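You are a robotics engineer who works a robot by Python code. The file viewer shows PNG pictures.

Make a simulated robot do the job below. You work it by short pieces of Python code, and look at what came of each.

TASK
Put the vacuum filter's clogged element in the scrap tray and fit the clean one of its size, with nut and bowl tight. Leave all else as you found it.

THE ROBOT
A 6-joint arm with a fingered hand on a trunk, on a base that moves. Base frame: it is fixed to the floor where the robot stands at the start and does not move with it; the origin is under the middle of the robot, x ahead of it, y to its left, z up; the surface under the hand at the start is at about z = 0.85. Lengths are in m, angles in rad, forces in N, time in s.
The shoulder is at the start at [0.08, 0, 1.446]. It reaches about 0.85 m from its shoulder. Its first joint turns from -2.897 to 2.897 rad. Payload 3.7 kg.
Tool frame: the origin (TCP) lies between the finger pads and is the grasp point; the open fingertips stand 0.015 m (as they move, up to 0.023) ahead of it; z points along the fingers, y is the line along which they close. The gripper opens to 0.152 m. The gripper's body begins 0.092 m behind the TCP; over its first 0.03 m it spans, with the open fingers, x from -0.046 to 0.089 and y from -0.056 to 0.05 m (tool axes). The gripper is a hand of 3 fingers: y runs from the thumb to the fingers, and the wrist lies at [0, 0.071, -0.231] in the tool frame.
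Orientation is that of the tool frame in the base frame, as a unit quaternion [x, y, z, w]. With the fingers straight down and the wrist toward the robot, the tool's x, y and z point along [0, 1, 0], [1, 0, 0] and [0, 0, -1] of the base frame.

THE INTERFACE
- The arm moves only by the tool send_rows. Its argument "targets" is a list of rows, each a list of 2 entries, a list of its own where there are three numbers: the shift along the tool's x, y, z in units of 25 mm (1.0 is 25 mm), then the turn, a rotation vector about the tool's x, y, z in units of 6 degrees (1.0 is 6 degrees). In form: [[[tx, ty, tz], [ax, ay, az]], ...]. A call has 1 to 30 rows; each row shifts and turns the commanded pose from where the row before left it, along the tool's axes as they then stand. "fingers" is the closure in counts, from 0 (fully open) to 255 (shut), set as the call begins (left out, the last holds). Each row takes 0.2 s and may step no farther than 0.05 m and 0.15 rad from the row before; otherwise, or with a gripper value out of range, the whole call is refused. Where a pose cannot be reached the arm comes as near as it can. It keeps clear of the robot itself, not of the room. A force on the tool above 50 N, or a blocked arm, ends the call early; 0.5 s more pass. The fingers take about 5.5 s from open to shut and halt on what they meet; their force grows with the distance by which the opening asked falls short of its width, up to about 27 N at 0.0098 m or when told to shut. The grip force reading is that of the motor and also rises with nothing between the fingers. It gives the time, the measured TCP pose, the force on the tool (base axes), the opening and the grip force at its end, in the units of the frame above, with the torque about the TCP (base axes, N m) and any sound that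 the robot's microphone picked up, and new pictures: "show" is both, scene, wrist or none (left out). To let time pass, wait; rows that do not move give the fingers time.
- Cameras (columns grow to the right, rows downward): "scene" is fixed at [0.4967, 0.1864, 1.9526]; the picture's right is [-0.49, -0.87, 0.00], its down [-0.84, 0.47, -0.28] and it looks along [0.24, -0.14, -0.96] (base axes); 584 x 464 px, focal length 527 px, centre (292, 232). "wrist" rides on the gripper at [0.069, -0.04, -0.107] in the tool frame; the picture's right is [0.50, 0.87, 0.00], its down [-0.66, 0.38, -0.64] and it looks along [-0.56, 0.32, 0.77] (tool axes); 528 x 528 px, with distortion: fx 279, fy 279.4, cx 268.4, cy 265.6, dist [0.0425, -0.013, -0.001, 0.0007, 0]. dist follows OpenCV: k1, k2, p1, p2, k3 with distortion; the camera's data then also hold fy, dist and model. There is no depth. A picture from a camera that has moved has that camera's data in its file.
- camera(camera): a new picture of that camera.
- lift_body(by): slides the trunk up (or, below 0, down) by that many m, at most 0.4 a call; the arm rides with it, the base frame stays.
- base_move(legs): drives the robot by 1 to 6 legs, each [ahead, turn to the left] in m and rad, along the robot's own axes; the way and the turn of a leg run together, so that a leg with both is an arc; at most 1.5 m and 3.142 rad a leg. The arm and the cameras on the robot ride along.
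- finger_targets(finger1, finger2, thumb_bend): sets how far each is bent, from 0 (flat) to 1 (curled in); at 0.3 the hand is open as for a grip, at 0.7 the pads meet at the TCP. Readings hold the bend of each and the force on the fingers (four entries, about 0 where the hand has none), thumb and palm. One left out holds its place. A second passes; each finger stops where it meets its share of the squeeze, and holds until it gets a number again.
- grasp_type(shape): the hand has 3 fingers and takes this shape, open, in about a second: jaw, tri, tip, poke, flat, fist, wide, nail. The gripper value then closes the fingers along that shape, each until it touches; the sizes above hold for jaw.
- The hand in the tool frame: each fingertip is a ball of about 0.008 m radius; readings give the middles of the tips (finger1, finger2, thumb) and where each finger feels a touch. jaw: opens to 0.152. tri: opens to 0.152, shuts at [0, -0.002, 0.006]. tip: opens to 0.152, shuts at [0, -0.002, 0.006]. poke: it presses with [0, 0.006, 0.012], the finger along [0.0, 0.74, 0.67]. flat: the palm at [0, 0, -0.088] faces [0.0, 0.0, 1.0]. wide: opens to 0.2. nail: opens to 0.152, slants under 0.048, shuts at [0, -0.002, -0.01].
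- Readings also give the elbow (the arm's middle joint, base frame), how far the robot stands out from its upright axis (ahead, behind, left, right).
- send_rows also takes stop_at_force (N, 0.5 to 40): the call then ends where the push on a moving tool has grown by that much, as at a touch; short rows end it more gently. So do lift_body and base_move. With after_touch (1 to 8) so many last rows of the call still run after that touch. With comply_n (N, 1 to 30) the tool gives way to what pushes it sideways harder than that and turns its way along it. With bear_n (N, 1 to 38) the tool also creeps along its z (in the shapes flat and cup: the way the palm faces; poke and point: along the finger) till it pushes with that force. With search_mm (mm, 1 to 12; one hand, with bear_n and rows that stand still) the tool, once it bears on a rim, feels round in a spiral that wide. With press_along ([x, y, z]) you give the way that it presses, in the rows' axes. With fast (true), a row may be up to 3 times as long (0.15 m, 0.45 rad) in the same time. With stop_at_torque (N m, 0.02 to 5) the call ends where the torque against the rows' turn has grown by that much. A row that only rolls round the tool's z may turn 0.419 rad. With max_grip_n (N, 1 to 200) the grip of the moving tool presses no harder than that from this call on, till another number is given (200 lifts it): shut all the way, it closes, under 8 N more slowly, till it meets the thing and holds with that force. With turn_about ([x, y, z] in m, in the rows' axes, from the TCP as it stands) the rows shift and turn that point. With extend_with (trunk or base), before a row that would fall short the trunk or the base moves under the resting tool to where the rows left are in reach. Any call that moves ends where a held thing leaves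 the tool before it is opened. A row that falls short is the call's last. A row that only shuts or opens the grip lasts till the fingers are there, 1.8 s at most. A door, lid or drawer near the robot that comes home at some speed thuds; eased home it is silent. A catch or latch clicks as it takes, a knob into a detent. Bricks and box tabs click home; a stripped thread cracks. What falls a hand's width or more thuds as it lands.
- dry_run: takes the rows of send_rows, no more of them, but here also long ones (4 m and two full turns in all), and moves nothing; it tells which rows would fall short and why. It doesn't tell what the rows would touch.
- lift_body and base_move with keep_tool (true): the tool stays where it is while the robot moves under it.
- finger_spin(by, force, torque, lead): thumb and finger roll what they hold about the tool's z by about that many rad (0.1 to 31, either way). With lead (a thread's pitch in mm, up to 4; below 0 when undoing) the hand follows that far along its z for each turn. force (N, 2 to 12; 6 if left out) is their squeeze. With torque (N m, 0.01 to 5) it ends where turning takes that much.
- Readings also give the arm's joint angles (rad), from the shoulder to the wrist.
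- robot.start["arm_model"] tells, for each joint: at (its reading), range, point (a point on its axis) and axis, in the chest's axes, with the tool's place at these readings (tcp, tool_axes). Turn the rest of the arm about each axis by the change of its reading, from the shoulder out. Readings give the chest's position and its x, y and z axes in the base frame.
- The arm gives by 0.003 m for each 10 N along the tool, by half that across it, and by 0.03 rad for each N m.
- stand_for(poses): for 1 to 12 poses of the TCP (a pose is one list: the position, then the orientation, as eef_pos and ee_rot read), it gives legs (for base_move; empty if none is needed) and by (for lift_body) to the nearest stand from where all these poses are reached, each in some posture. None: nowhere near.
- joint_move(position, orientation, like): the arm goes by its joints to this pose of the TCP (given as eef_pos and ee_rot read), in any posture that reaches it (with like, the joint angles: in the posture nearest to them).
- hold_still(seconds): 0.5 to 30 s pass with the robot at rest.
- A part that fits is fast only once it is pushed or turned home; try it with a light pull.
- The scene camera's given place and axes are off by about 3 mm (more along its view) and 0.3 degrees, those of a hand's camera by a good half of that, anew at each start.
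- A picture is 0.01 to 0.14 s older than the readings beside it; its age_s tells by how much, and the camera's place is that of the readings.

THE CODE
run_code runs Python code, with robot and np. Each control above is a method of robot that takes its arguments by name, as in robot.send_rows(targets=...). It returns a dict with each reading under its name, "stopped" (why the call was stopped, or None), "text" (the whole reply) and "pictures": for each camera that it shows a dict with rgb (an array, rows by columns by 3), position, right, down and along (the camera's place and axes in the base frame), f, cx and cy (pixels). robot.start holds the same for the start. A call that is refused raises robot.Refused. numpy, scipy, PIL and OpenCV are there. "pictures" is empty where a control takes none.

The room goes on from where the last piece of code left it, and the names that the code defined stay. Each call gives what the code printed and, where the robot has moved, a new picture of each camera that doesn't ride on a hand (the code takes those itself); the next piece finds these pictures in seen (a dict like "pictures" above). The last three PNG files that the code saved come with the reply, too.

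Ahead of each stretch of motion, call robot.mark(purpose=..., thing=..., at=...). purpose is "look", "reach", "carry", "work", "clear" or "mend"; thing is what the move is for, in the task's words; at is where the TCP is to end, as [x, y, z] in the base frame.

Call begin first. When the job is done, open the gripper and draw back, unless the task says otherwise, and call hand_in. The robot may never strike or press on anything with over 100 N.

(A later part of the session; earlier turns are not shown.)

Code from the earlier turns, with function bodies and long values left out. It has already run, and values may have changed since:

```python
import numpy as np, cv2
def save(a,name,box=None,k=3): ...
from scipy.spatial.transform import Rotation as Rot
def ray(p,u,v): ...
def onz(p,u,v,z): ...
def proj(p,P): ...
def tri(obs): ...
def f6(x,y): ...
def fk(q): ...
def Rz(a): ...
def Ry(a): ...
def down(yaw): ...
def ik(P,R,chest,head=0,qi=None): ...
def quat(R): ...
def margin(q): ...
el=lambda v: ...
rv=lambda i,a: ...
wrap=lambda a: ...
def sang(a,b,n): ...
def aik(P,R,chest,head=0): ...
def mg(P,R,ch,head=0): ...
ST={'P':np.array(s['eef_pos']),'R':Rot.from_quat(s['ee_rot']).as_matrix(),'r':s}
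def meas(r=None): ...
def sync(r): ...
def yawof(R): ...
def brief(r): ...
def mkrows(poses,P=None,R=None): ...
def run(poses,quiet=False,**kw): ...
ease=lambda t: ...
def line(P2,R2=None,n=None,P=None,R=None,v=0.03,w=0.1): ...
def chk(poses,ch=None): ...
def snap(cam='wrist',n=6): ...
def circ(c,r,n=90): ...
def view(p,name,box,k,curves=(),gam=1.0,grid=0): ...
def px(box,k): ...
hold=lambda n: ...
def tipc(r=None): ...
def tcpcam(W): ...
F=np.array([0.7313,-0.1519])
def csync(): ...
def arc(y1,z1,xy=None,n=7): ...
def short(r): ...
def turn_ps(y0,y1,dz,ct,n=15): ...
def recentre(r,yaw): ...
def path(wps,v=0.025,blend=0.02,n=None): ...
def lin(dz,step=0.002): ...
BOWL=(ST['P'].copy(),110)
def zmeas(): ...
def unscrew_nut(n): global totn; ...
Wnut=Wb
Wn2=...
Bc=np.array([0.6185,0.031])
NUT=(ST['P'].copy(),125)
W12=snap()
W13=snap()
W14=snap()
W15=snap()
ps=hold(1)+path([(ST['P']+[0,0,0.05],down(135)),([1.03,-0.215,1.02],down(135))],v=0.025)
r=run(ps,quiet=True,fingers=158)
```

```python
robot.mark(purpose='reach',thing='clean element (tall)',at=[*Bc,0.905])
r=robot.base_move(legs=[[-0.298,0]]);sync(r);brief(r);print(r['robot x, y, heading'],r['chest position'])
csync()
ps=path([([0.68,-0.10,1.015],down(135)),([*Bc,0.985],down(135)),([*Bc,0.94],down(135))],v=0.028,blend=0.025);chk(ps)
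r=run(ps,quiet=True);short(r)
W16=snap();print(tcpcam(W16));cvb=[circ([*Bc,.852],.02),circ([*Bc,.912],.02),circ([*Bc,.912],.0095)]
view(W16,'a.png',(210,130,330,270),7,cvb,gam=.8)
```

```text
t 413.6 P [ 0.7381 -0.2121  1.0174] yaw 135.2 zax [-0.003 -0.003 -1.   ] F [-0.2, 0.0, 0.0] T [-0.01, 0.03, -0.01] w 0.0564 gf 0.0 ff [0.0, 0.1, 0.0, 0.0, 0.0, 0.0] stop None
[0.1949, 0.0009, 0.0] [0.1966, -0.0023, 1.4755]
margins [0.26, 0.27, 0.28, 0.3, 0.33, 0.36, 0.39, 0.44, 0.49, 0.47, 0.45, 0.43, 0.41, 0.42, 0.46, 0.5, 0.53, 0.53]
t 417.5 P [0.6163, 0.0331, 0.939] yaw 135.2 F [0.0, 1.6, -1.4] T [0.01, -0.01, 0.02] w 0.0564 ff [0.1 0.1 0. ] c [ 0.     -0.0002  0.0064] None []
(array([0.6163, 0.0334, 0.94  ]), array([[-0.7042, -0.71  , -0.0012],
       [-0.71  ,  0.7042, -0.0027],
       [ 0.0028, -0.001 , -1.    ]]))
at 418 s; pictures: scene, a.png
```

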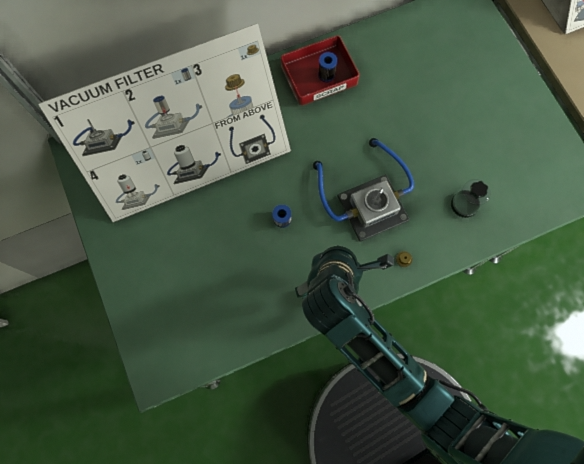

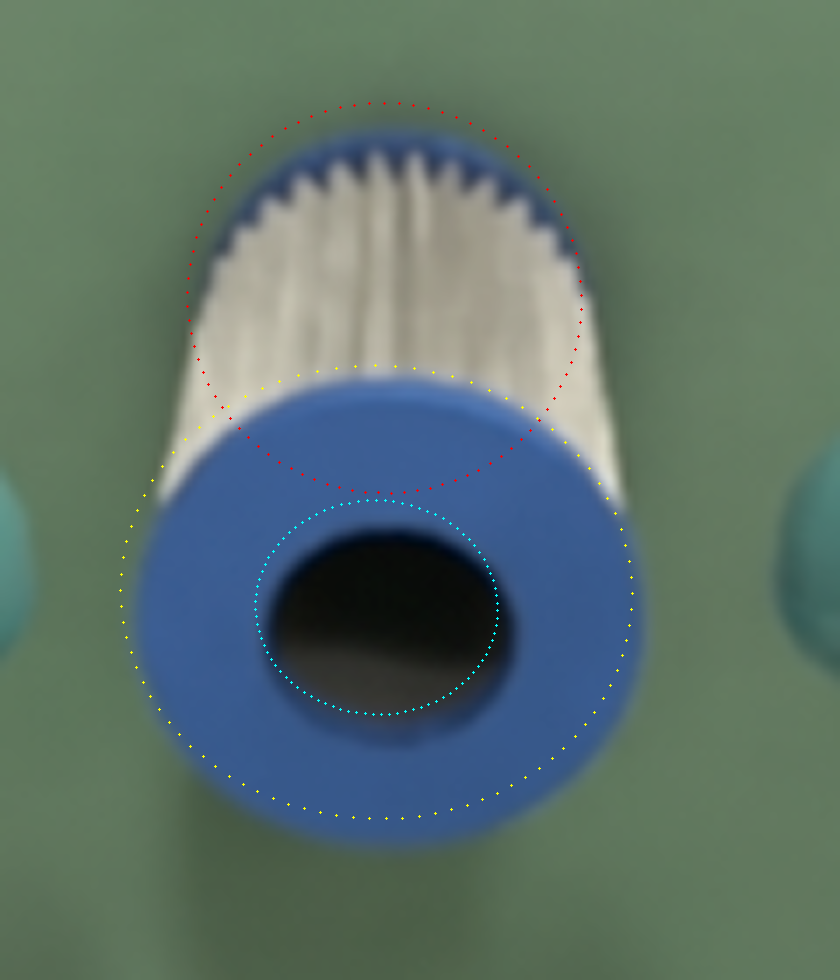

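```python
p7=px((210,130),7);Bc=onz(W16,*p7(392,638),.912)[:2];print(Bc)
csync()
r=run(line([*Bc,0.9055],down(135),n=6),quiet=True);short(r)
r=run(hold(3),quiet=True,fingers=255,max_grip_n=12);short(r);print(r.get('touch'),tipc())
W17=snap();print(tcpcam(W17)[0]);view(W17,'a.png',(210,150,330,300),6);view(W13,'b.png',(210,150,330,300),6)
```

```text
[0.6179 0.0336]
t 419.0 P [0.6183, 0.0331, 0.9043] yaw 134.7 F [0.5, 0.2, -0.1] T [0.0, 0.01, 0.01] w 0.0564 ff [0.  0.  0.1] c [ 0.     -0.0002  0.0064] None []
t 420.8 P [0.618, 0.0319, 0.9054] yaw 134.7 F [0.02, -0.09, 0.27] T [-0.01, 0.01, -0.01] w 0.0359 ff [10.8 10.5 10.2] c [-0.0004 -0.0007  0.0056] None []
[[0.016, 0.0098, 0.0057], [-0.0188, 0.0095, 0.0067], [0.001, -0.02, 0.0048]] (array([-0.0004, -0.0007,  0.0056]), array([0.6188, 0.0317, 0.8998]), np.float64(0.025470060597324703))
[0.6187 0.0316 0.906 ]
at 421 s; pictures: scene, a.png, b.png
```

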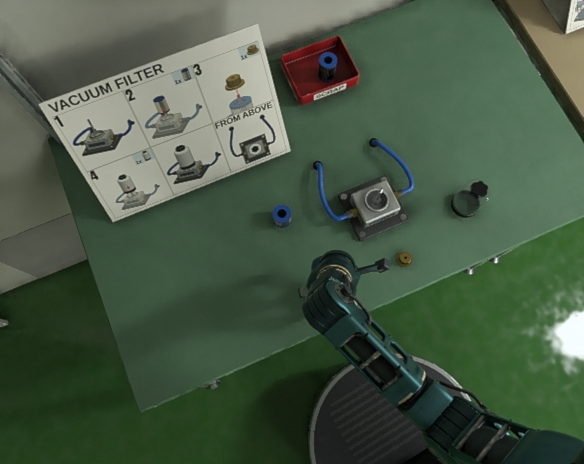

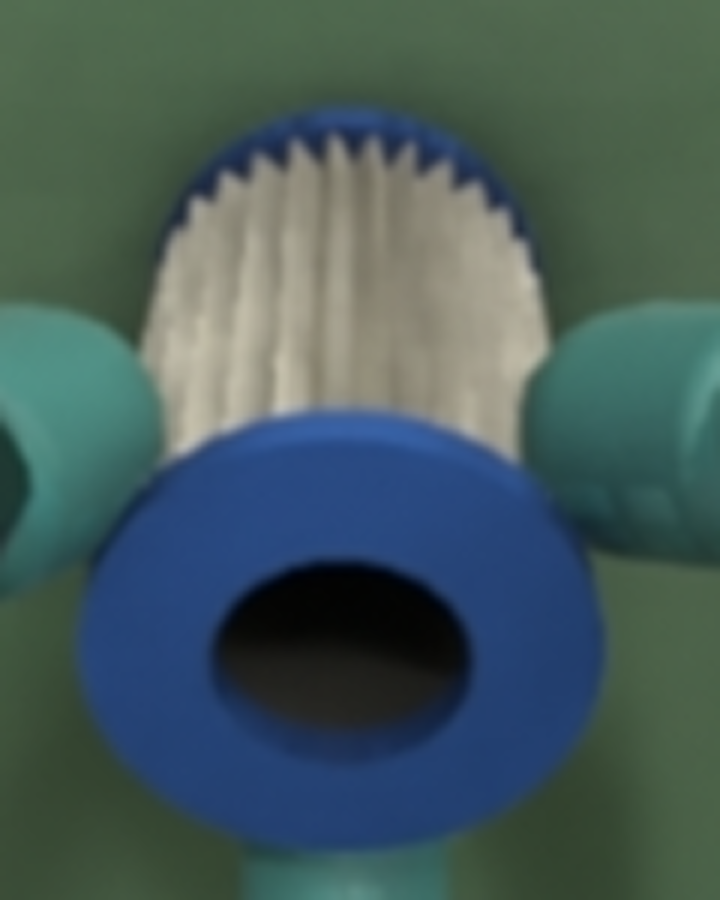

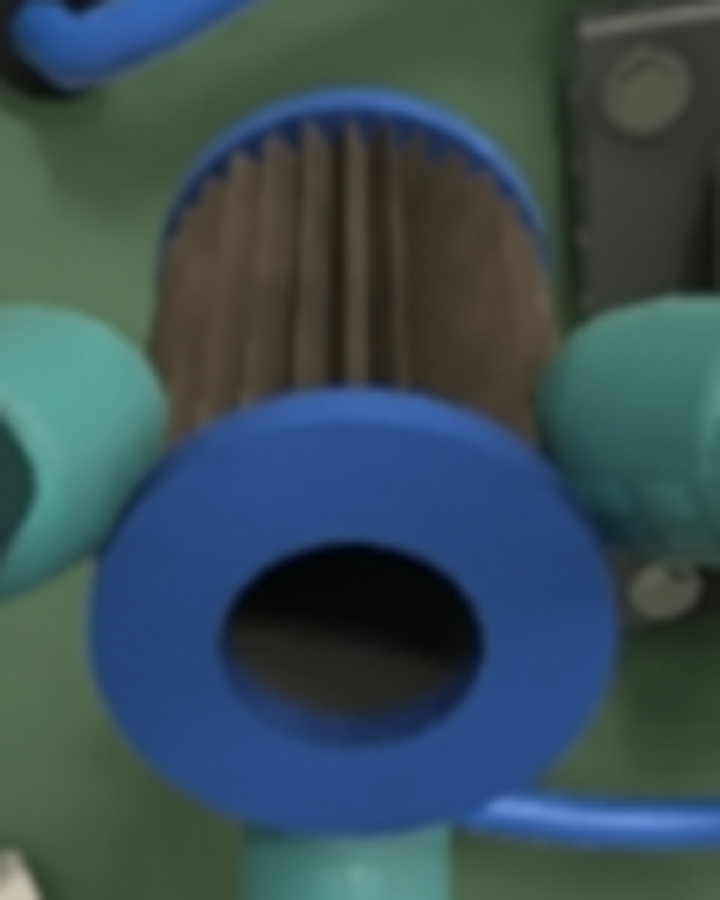

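```python
robot.mark(purpose='carry',thing='clean element',at=[*F,0.952])
csync();ct=np.array([-0.0006,0.0,0])
T=F-(down(132)@ct)[:2]
ps=path([(ST['P']+[0,0,0.04],down(135)),([0.665,-0.045,1.055],down(134)),([*T,1.06],down(132)),([*T,1.038],down(132))],v=0.025,blend=0.016);chk(ps)
r=run(ps,quiet=True);short(r)
W18=snap();Pn,Rn=tcpcam(W18);print(Pn,Rn[:,2])
cv=[circ([*F,.909],.025),circ([*F,Pn[2]-.053],.02),circ([*F,Pn[2]+.007],.0095)]
view(W18,'a.png',(210,100,330,300),5,cv);view(snap('scene'),'c.png',(330,145,420,235),10,gam=.7)
```

```text
margins [0.64, 0.62, 0.58, 0.54, 0.51, 0.48, 0.45, 0.41, 0.38, 0.34, 0.32, 0.35, 0.38, 0.4, 0.38, 0.37, 0.37, 0.38, 0.39, 0.39]
t 425.2 P [0.7302, -0.1513, 1.0387] yaw 131.9 F [-0.9, 0.6, -1.8] T [-0.02, 0.01, 0.02] w 0.0359 ff [10.7 10.3 10.2] c [-0.0004 -0.0007  0.0056] None []
[ 0.7304 -0.1512  1.0394] [ 0.0036 -0.0062 -1.    ]
at 425 s; pictures: scene, a.png, c.png
```

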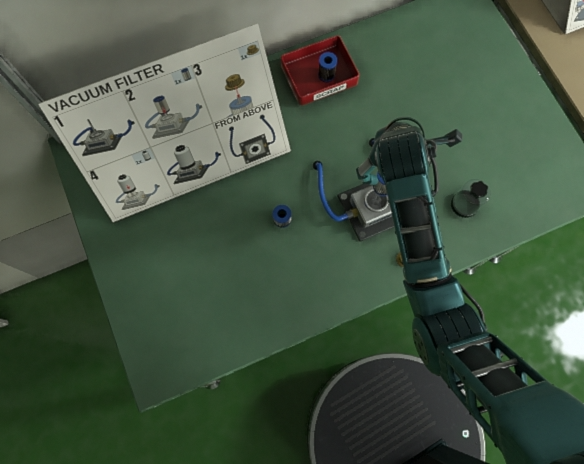

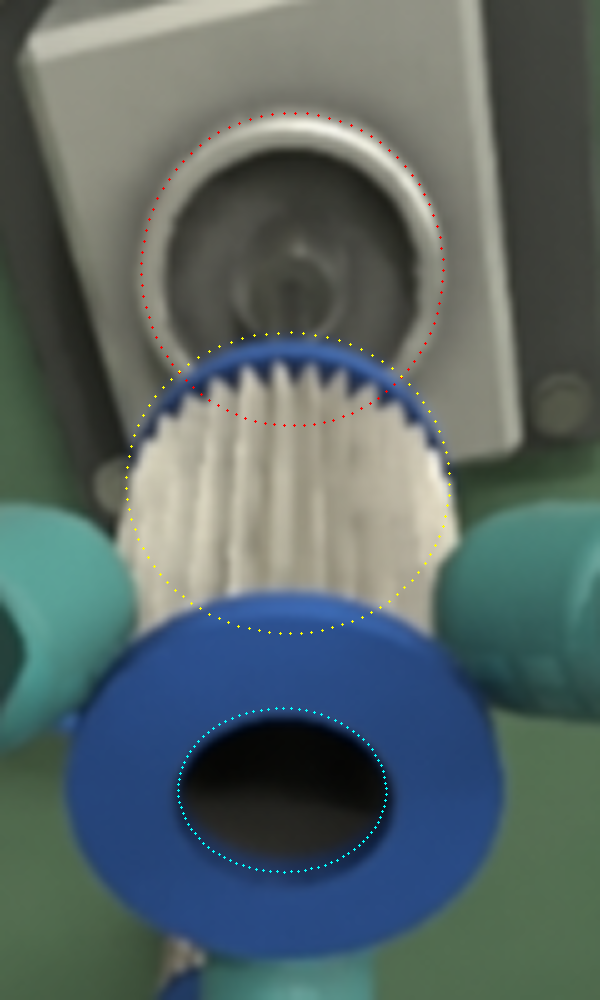

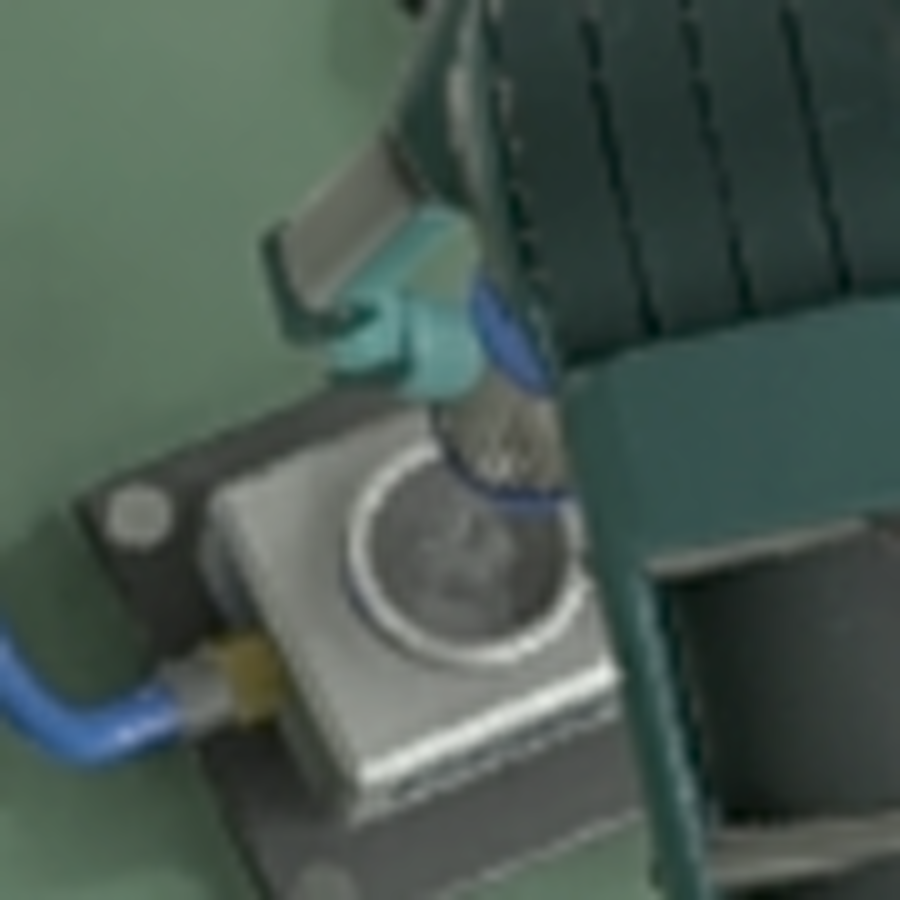

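```python
r=run(line(ST['P']+[0,-0.0003,-0.068],v=0.014),quiet=True);short(r)
W19=snap(n=3);Pn,Rn=tcpcam(W19);print(Pn,Rn[:,2]);view(W19,'a.png',(210,130,330,300),6,[circ([*F,.909],.025),circ([*F,Pn[2]-.053],.02)])
r=run(lin(-0.025,0.002),stop_at_force=4)
W20=snap();print(tcpcam(W20)[0]);view(W20,'b.png',(210,130,330,300),6);view(W12,'c.png',(210,130,330,300),6)
```

```text
t 427.1 P [0.7291, -0.1517, 0.9698] yaw 131.9 F [0.6, -0.5, -0.8] T [0.0, 0.0, -0.01] w 0.0359 ff [10.7 10.3 10.1] c [-0.0004 -0.0007  0.0056] None []
[ 0.7307 -0.1516  0.9713] [ 0.0018 -0.0052 -1.    ]
t 430.1 P [ 0.7308 -0.1521  0.9517] yaw 131.9 zax [ 0.002 -0.006 -1.   ] F [0.0, 0.6, 1.3] T [0.03, -0.02, 0.02] w 0.0363 gf 12.2 ff [10.8, 10.7, 0.0, 0.1, 10.8, 0.1] stop stopped in row 13: the force on the tool changed by as much as was asked; the commanded pose now lies on the row's line, as far along as the tool got
   > touch: [[0.0169, 0.0096, 0.0069], [-0.018, 0.0093, 0.0062], [0.0017, -0.0187, 0.0052]]
   > joints allow a turn about the tool's z of: [1.745, -0.349]
   > stopped in row 13: the force on the tool changed by as much as was asked; the commanded pose now lies on the row's line, as far along as the tool got
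[ 0.7304 -0.1525  0.9535]
at 430 s; pictures: scene, a.png, b.png, c.png
```

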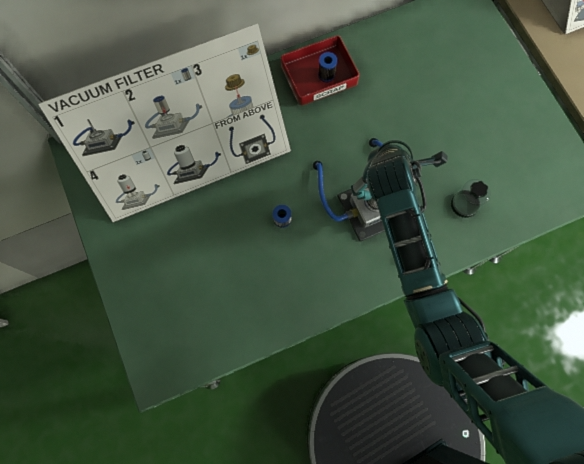

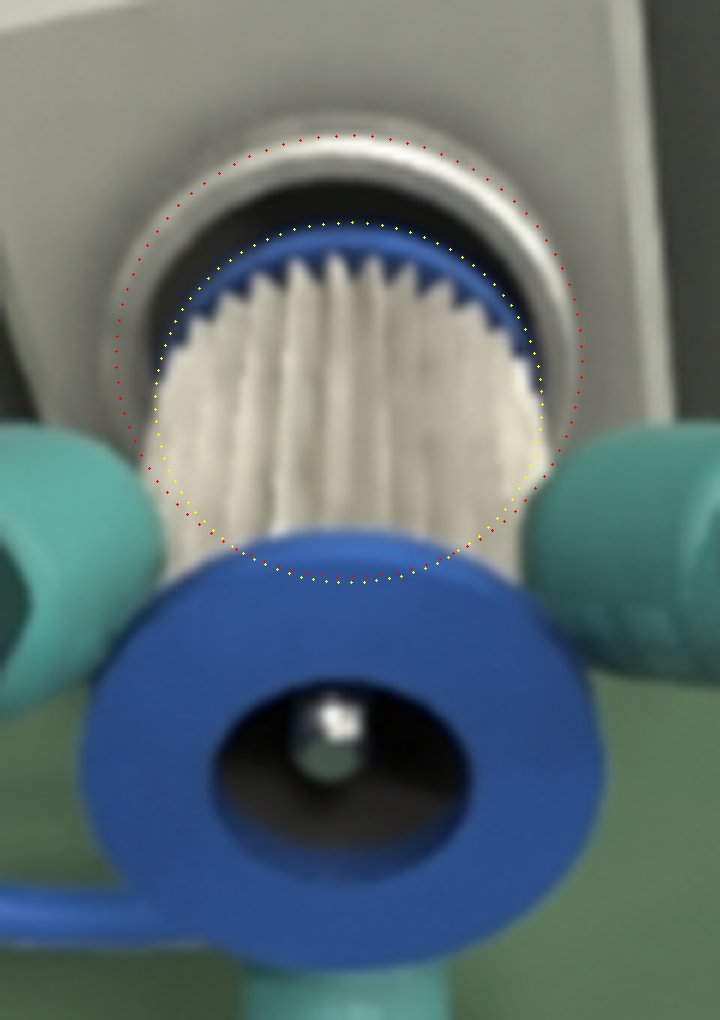

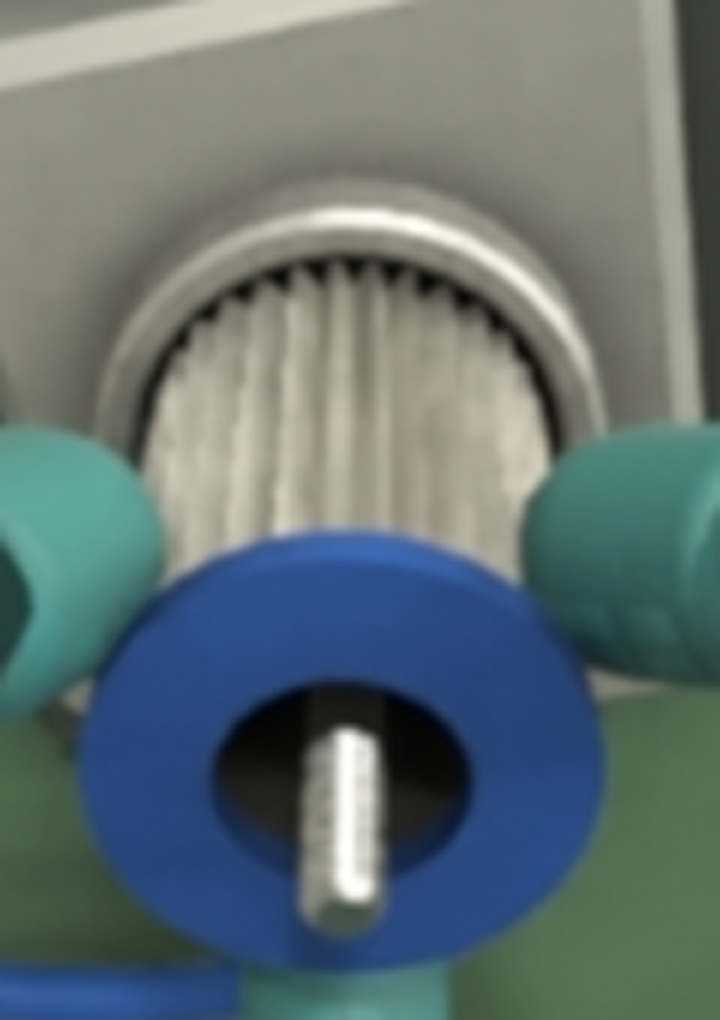

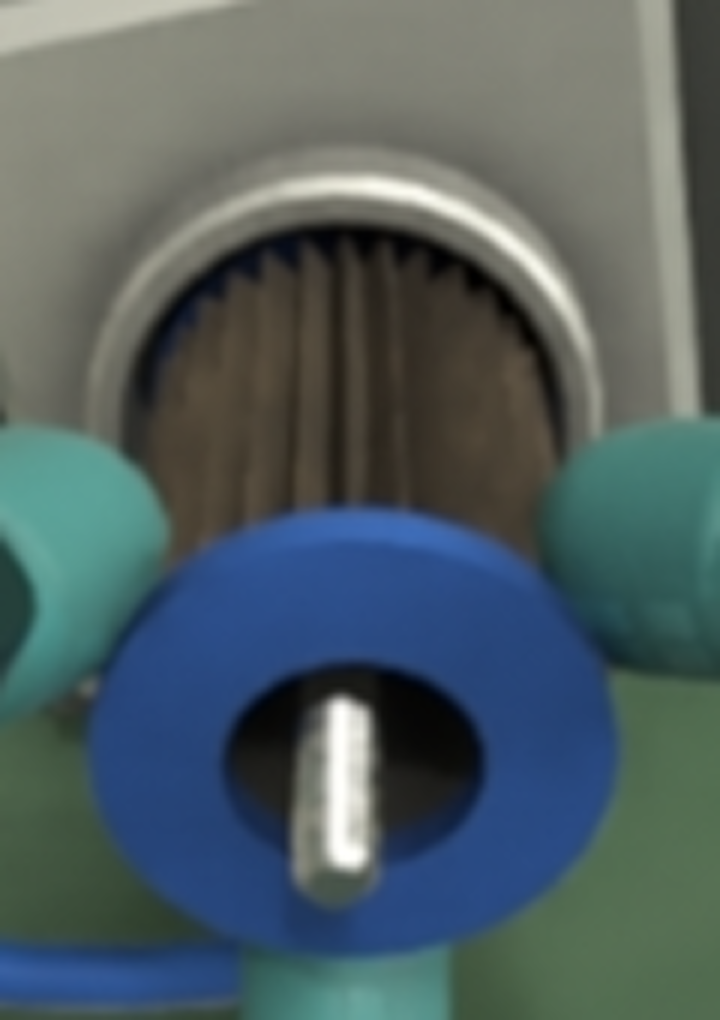

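```python
csync()
robot.mark(purpose='clear',thing='clean element',at=[*F,1.01])
r=run(hold(1),quiet=True,fingers=165)
robot.mark(purpose='reach',thing='nut',at=list(map(float,NUT[0])))
NP=np.array([0.6015,-0.1473])
ps=path([(ST['P']+[0,0,0.062],down(132)),([0.635,-0.148,1.0],down(132)),([*NP,0.94],down(132)),([*NP,0.895],down(132))],v=0.025,blend=0.016);chk(ps)
r=run(ps,quiet=True);short(r)
W21=snap();print(tcpcam(W21));view(W21,'a.png',(210,130,330,270),7,[circ([*NP,.8705],.012),circ([*NP,.8705],.003),circ([*NP,.855],.017)],gam=.7)
view(snap('scene'),'c.png',(330,165,420,245),10,gam=.7)
```

```text
margins [0.51, 0.49, 0.47, 0.45, 0.43, 0.41, 0.39, 0.37, 0.35, 0.35, 0.37, 0.38, 0.4, 0.42, 0.44, 0.45, 0.45]
t 435.0 P [0.6021, -0.1478, 0.894] yaw 131.9 F [-0.8, -0.5, -0.4] T [0.0, -0.01, 0.03] w 0.054 ff [0.1 0.1 0. ] c [ 0.0001 -0.0006  0.0061] None []
(array([ 0.6019, -0.1471,  0.8948]), array([[-0.7432, -0.6691, -0.0031],
       [-0.6691,  0.7432, -0.0029],
       [ 0.0042, -0.0001, -1.    ]]))
at 435 s; pictures: scene, a.png, c.png
```

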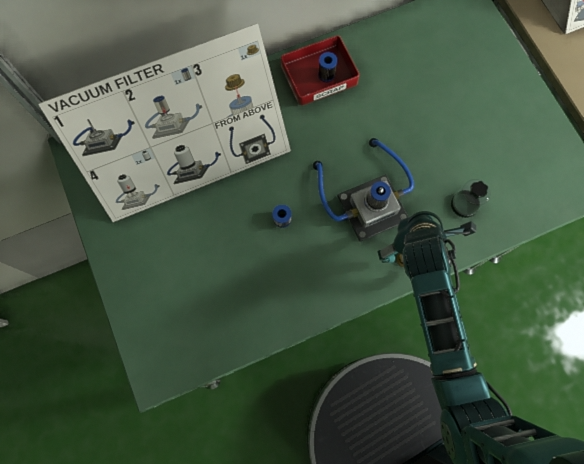

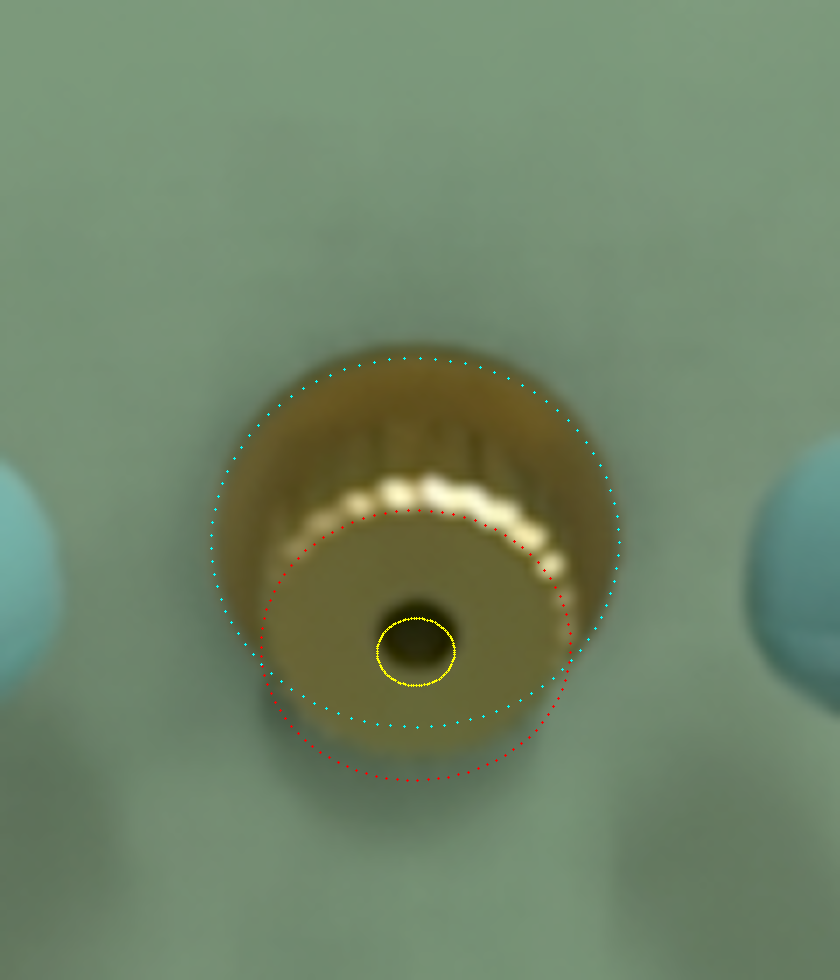

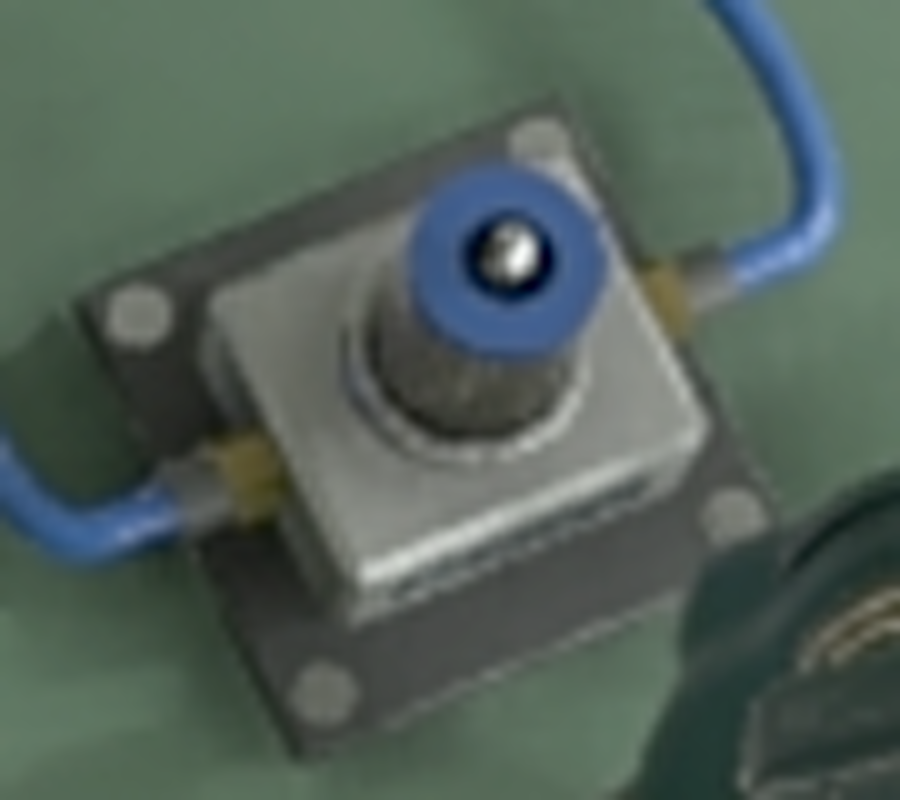

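```python
r=run(line(ST['P']+[-0.0003,-0.0004,-0.025],n=6),quiet=True,fingers=192);short(r)
r=run(hold(3),quiet=True,fingers=255,max_grip_n=16);short(r);print(r.get('touch'),tipc())
W22=snap(n=3);view(W22,'a.png',(210,150,330,290),7,gam=.7)
ct=tipc()[0];ct[2]=0;T=F-(down(148)@ct)[:2]
robot.mark(purpose='carry',thing='nut',at=[*F,0.981])
ps=path([(ST['P']+[0,0,0.06],down(132)),([0.655,-0.15,1.015],down(140)),([*T,1.022],down(148)),([*T,1.003],down(148))],v=0.025,blend=0.014);chk(ps)
r=run(ps,quiet=True);short(r)
W23=snap();print(tcpcam(W23),tcpcam(Wn2));view(W23,'b.png',(210,130,330,280),7,gam=.7);view(Wn2,'c.png',(210,130,330,280),7,gam=.7)
```

```text
t 436.7 P [0.6023, -0.1483, 0.869] yaw 131.9 F [-0.3, 0.1, 0.0] T [-0.02, 0.02, -0.03] w 0.0374 ff [0.  0.  0.1] c [-0.      0.0001  0.0062] None []
t 438.2 P [0.6021, -0.1483, 0.8685] yaw 131.9 F [-0.29, -0.03, 0.06] T [0.0, 0.04, 0.04] w 0.0197 ff [11.2  9.6 10.7] c [-0.0004  0.0003  0.006 ] None []
[[0.01, 0.007, 0.0054], [-0.0113, 0.0063, 0.007], [0.0008, -0.012, 0.0062]] (array([-0.0004,  0.0003,  0.006 ]), array([ 0.6022, -0.1479,  0.8625]), np.float64(0.017685131593180643))
margins [0.49, 0.47, 0.45, 0.43, 0.4, 0.35, 0.31, 0.26, 0.22, 0.19, 0.16, 0.14, 0.13, 0.13, 0.13, 0.13]
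t 441.9 P [0.7312, -0.1527, 1.0012] yaw 148.3 F [0.3, 0.3, -1.1] T [-0.01, -0.03, 0.01] w 0.0201 ff [14.9 13.7 15. ] c [-0.0008  0.0005  0.0057] None []
(array([ 0.7308, -0.1521,  1.0033]), array([[-0.526 , -0.8505, -0.003 ],
       [-0.8505,  0.526 , -0.0012],
       [ 0.0027,  0.0019, -1.    ]])) (array([ 0.7321, -0.1511,  1.0041]), array([[-0.5307, -0.8475, -0.0003],
       [-0.8475,  0.5307, -0.0013],
       [ 0.0013, -0.0004, -1.    ]]))
at 442 s; pictures: scene, a.png, b.png, c.png
```

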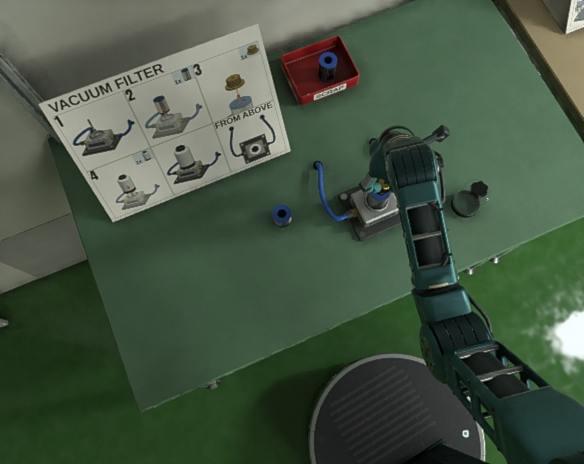

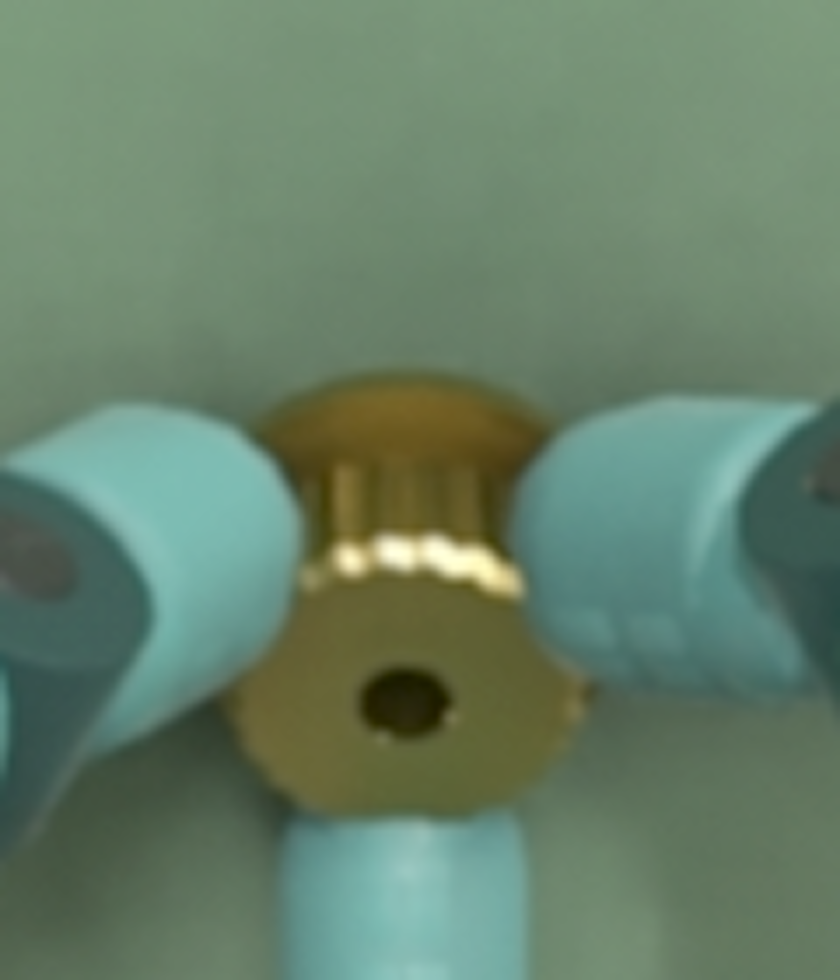

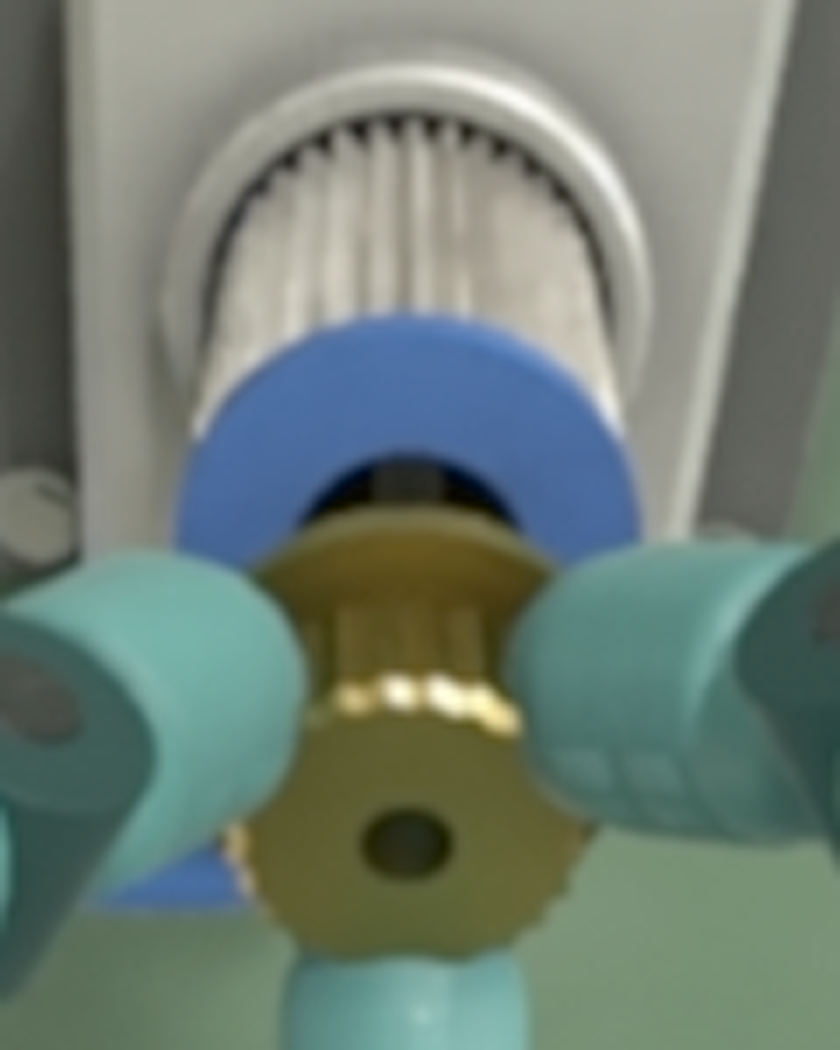

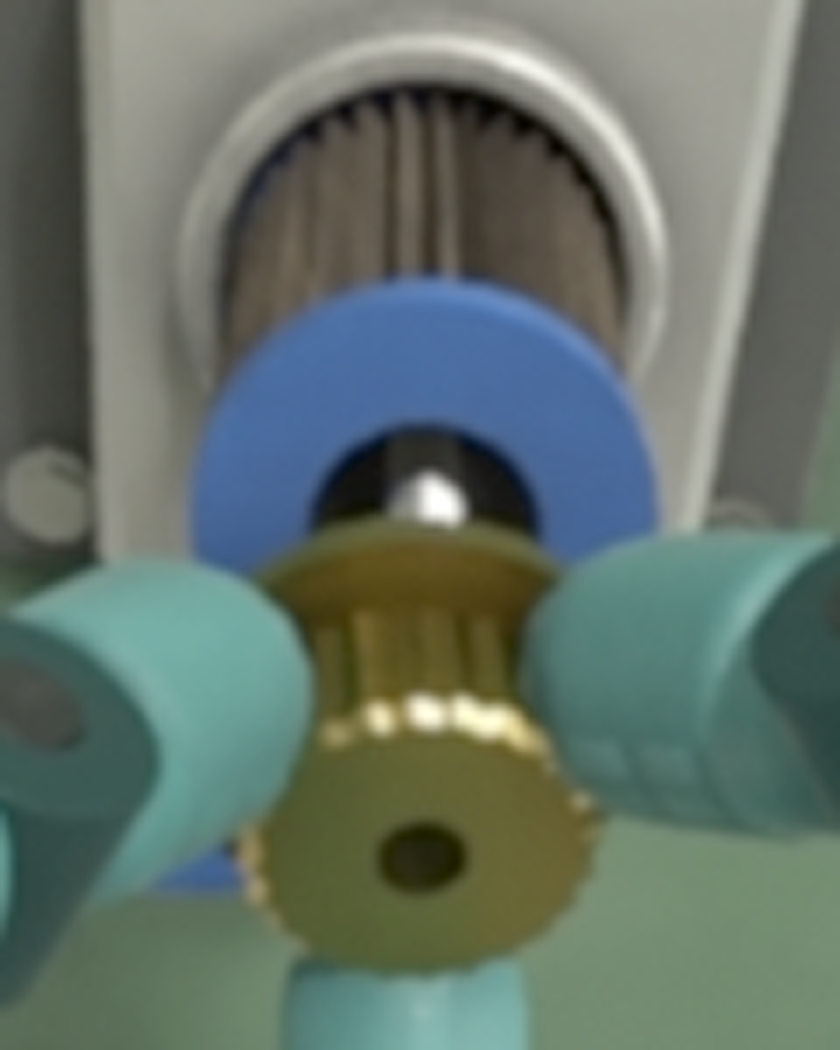

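```python
def nom(W,z):
    P,R=tcpcam(W);W=dict(W);W['position']=np.array(W['position'])+[0,0,z-P[2]];return W
for nm,W,z,nut,dzn,col,hole in (('now',W23,1.0023,(407,843),0.0,(408,113),(408,452)),('Wn2',Wn2,1.0036,(422,858),0.0005,(422,85),(425,424)),('Wnut',Wnut,.984,(417,853),0.0005,(418,156),None)):
    W=nom(W,z);n=onz(W,*p7(*nut),z+dzn);c_=onz(W,*p7(*col),.909)
    print(nm,n,c_,n-c_,None if hole is None else n-onz(W,*p7(*hole),.9595))
```

```text
now [ 0.7311 -0.152   1.0023] [ 0.7303 -0.1711  0.909 ] [0.0008 0.0191 0.0933] [0.0004 0.008  0.0428]
Wn2 [ 0.7315 -0.1501  1.0041] [ 0.7304 -0.1723  0.909 ] [0.0011 0.0222 0.0951] [0.0008 0.0107 0.0446]
Wnut [ 0.7326 -0.1506  0.9845] [ 0.7315 -0.1721  0.909 ] [0.0011 0.0215 0.0755] None
at 442 s; pictures: none, as the robot has not moved
```

```python
P0=ST['P'].copy();ps=[(P0+[0.0002*min(1,i/2),0.0021*min(1,i/2),-0.002*i],ST['R']) for i in range(1,14)]
r=run(ps,stop_at_force=2.5)
W24=snap();print(tcpcam(W24)[0]);view(W24,'b.png',(210,150,330,290),7,gam=.7)
```

```text
t 444.0 P [ 0.7321 -0.15    0.9905] yaw 148.3 zax [-0.002 -0.001 -1.   ] F [0.9, 0.7, 0.6] T [0.0, 0.02, 0.01] w 0.0202 gf 15.4 ff [15.6, 14.1, 0.1, 0.1, 15.3, 0.0] stop stopped in row 8: the force on the tool changed by as much as was asked; the commanded pose now lies on the row's line, as far along as the tool got
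   > touch: [[0.0096, 0.0059, 0.0058], [-0.0111, 0.0068, 0.0054], [0.0019, -0.0119, 0.0059]]
   > joints allow a turn about the tool's z of: [1.92, 0.0]
   > stopped in row 8: the force on the tool changed by as much as was asked; the commanded pose now lies on the row's line, as far along as the tool got
[ 0.7313 -0.1479  0.9906]
at 444 s; pictures: scene, b.png
```

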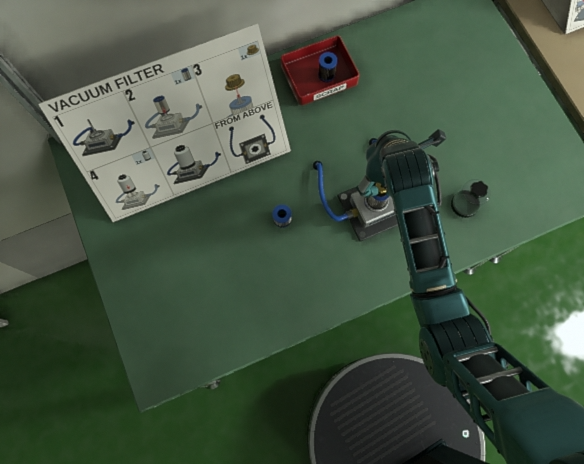

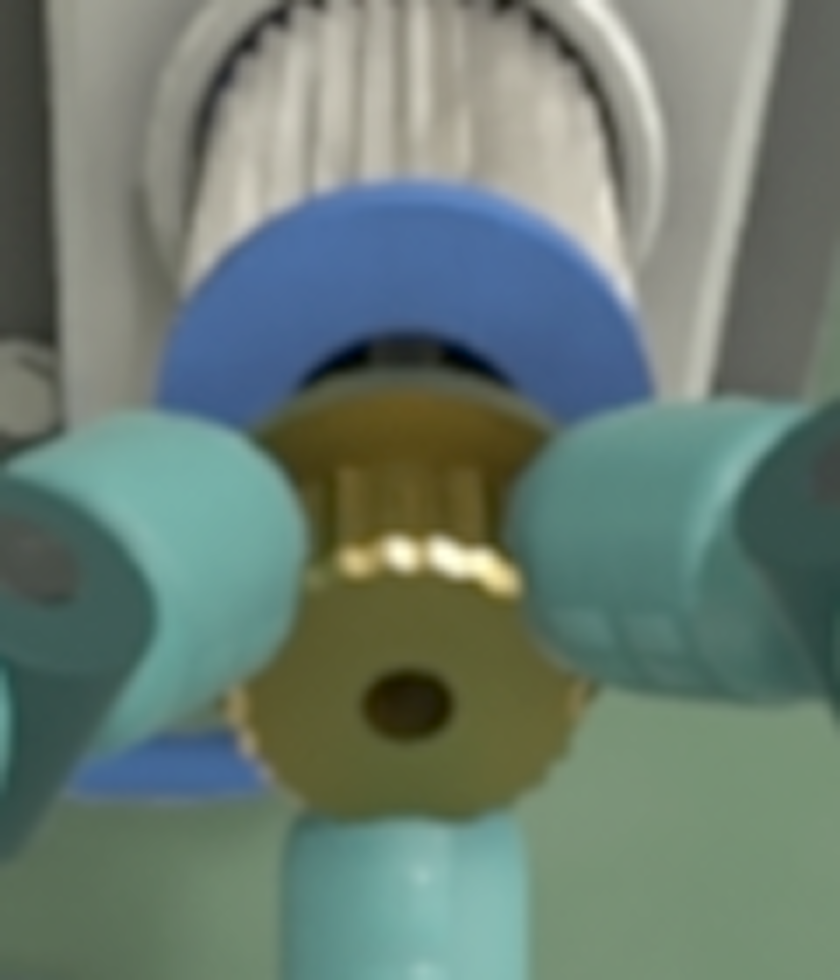

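```python
p7b=px((210,150),7);W=nom(W24,.9905);print(onz(W,*p7b(407,704),.9905)-onz(W,*p7b(405,330),.9595))
r=run(hold(3),bear_n=4,search_mm=2.5)
W24=snap();print(tcpcam(W24)[0],tipc());view(W24,'b.png',(210,150,330,290),7,gam=.7)
```

```text
[0.0002 0.0123 0.031 ]
t 449.1 P [ 0.7319 -0.1526  0.9804] yaw 148.3 zax [-0.023 -0.02  -1.   ] F [-0.5, 0.4, 0.6] T [0.0, -0.02, -0.02] w 0.0191 gf 16.0 ff [15.9, 13.9, 0.0, 0.1, 15.4, 0.1] stop stopped in row 3: it sank and bears again, or is held from two sides; the commanded pose is now the measured one
   > mean force: [-0.53, -0.41, 1.11]
   > touch: [[0.0097, 0.007, 0.0062], [-0.0123, 0.0053, 0.0049], [0.0014, -0.0123, 0.0058]]
   > joints allow a turn about the tool's z of: [2.269, 0.0]
   > the tool went since the first touch: [0.0001, -0.0025, -0.01]
   > stopped in row 3: it sank and bears again, or is held from two sides; the commanded pose is now the measured one
[ 0.7313 -0.151   0.9816] (array([-0.0008,  0.0005,  0.0057]), array([ 0.7317, -0.1517,  0.9747]), np.float64(0.017938839210416186))
at 449 s; pictures: scene, b.png
```

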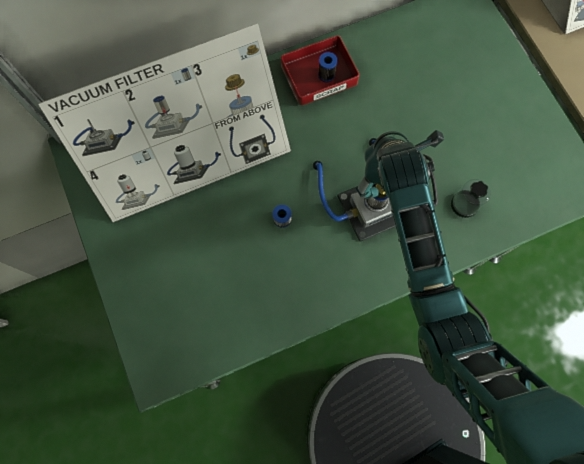

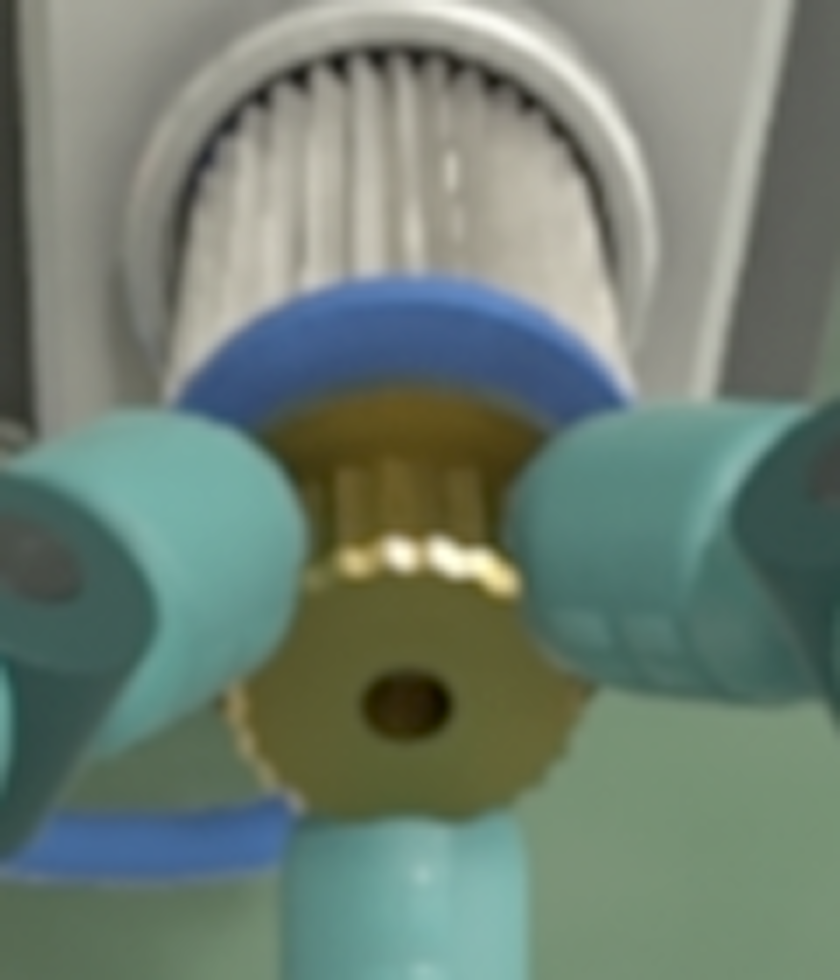

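```python
robot.mark(purpose='work',thing='nut (screw on)',at=[*F,0.977])
chk([([*F,.979],down(y)) for y in range(30,160,8)],np.array([0.196,0,1.476]))
print(robot.dry_run(targets=mkrows(line([*F,.979],down(44))))['text'].split('\n')[0])
ct=recentre(r,148);ST['P'][2]=0.981
Rt=ST['R']@down(148.3).T;tv=Rot.from_matrix(Rt).as_rotvec()
ps=turn_ps(148.3,46,-0.0012,ct*0.6,n=19)
ps=[(P,Rot.from_rotvec(tv*max(0,1-(i+1)/3)).as_matrix()@R) for i,(P,R) in enumerate(ps)]
r=run(ps+[ps[-1]]*2,quiet=True,stop_at_torque=0.25);short(r);onn=148.3-yawof(meas(r)[1]);print(meas(r)[1][:,2])
Wb=snap(n=3);print(tcpcam(Wb)[0]);view(Wb,'b.png',(210,150,330,290),7,gam=.7)
```

```text
margins [0.02, 0.04, 0.08, 0.13, 0.18, 0.24, 0.31, 0.37, 0.44, 0.51, 0.58, 0.64, 0.58, 0.43, 0.27, 0.1, -0.06]
every row is in reach
t 453.9 P [0.7309, -0.1502, 0.9807] yaw 46.1 F [-1.95, -1.16, 1.98] T [0.07, 0.03, 0.02] w 0.02 ff [19.1 13.4 16.3] c [-0.0008  0.0005  0.0057] None []
[-0.0045 -0.0004 -1.    ]
[ 0.7307 -0.1515  0.9815]
at 454 s; pictures: scene, b.png
```

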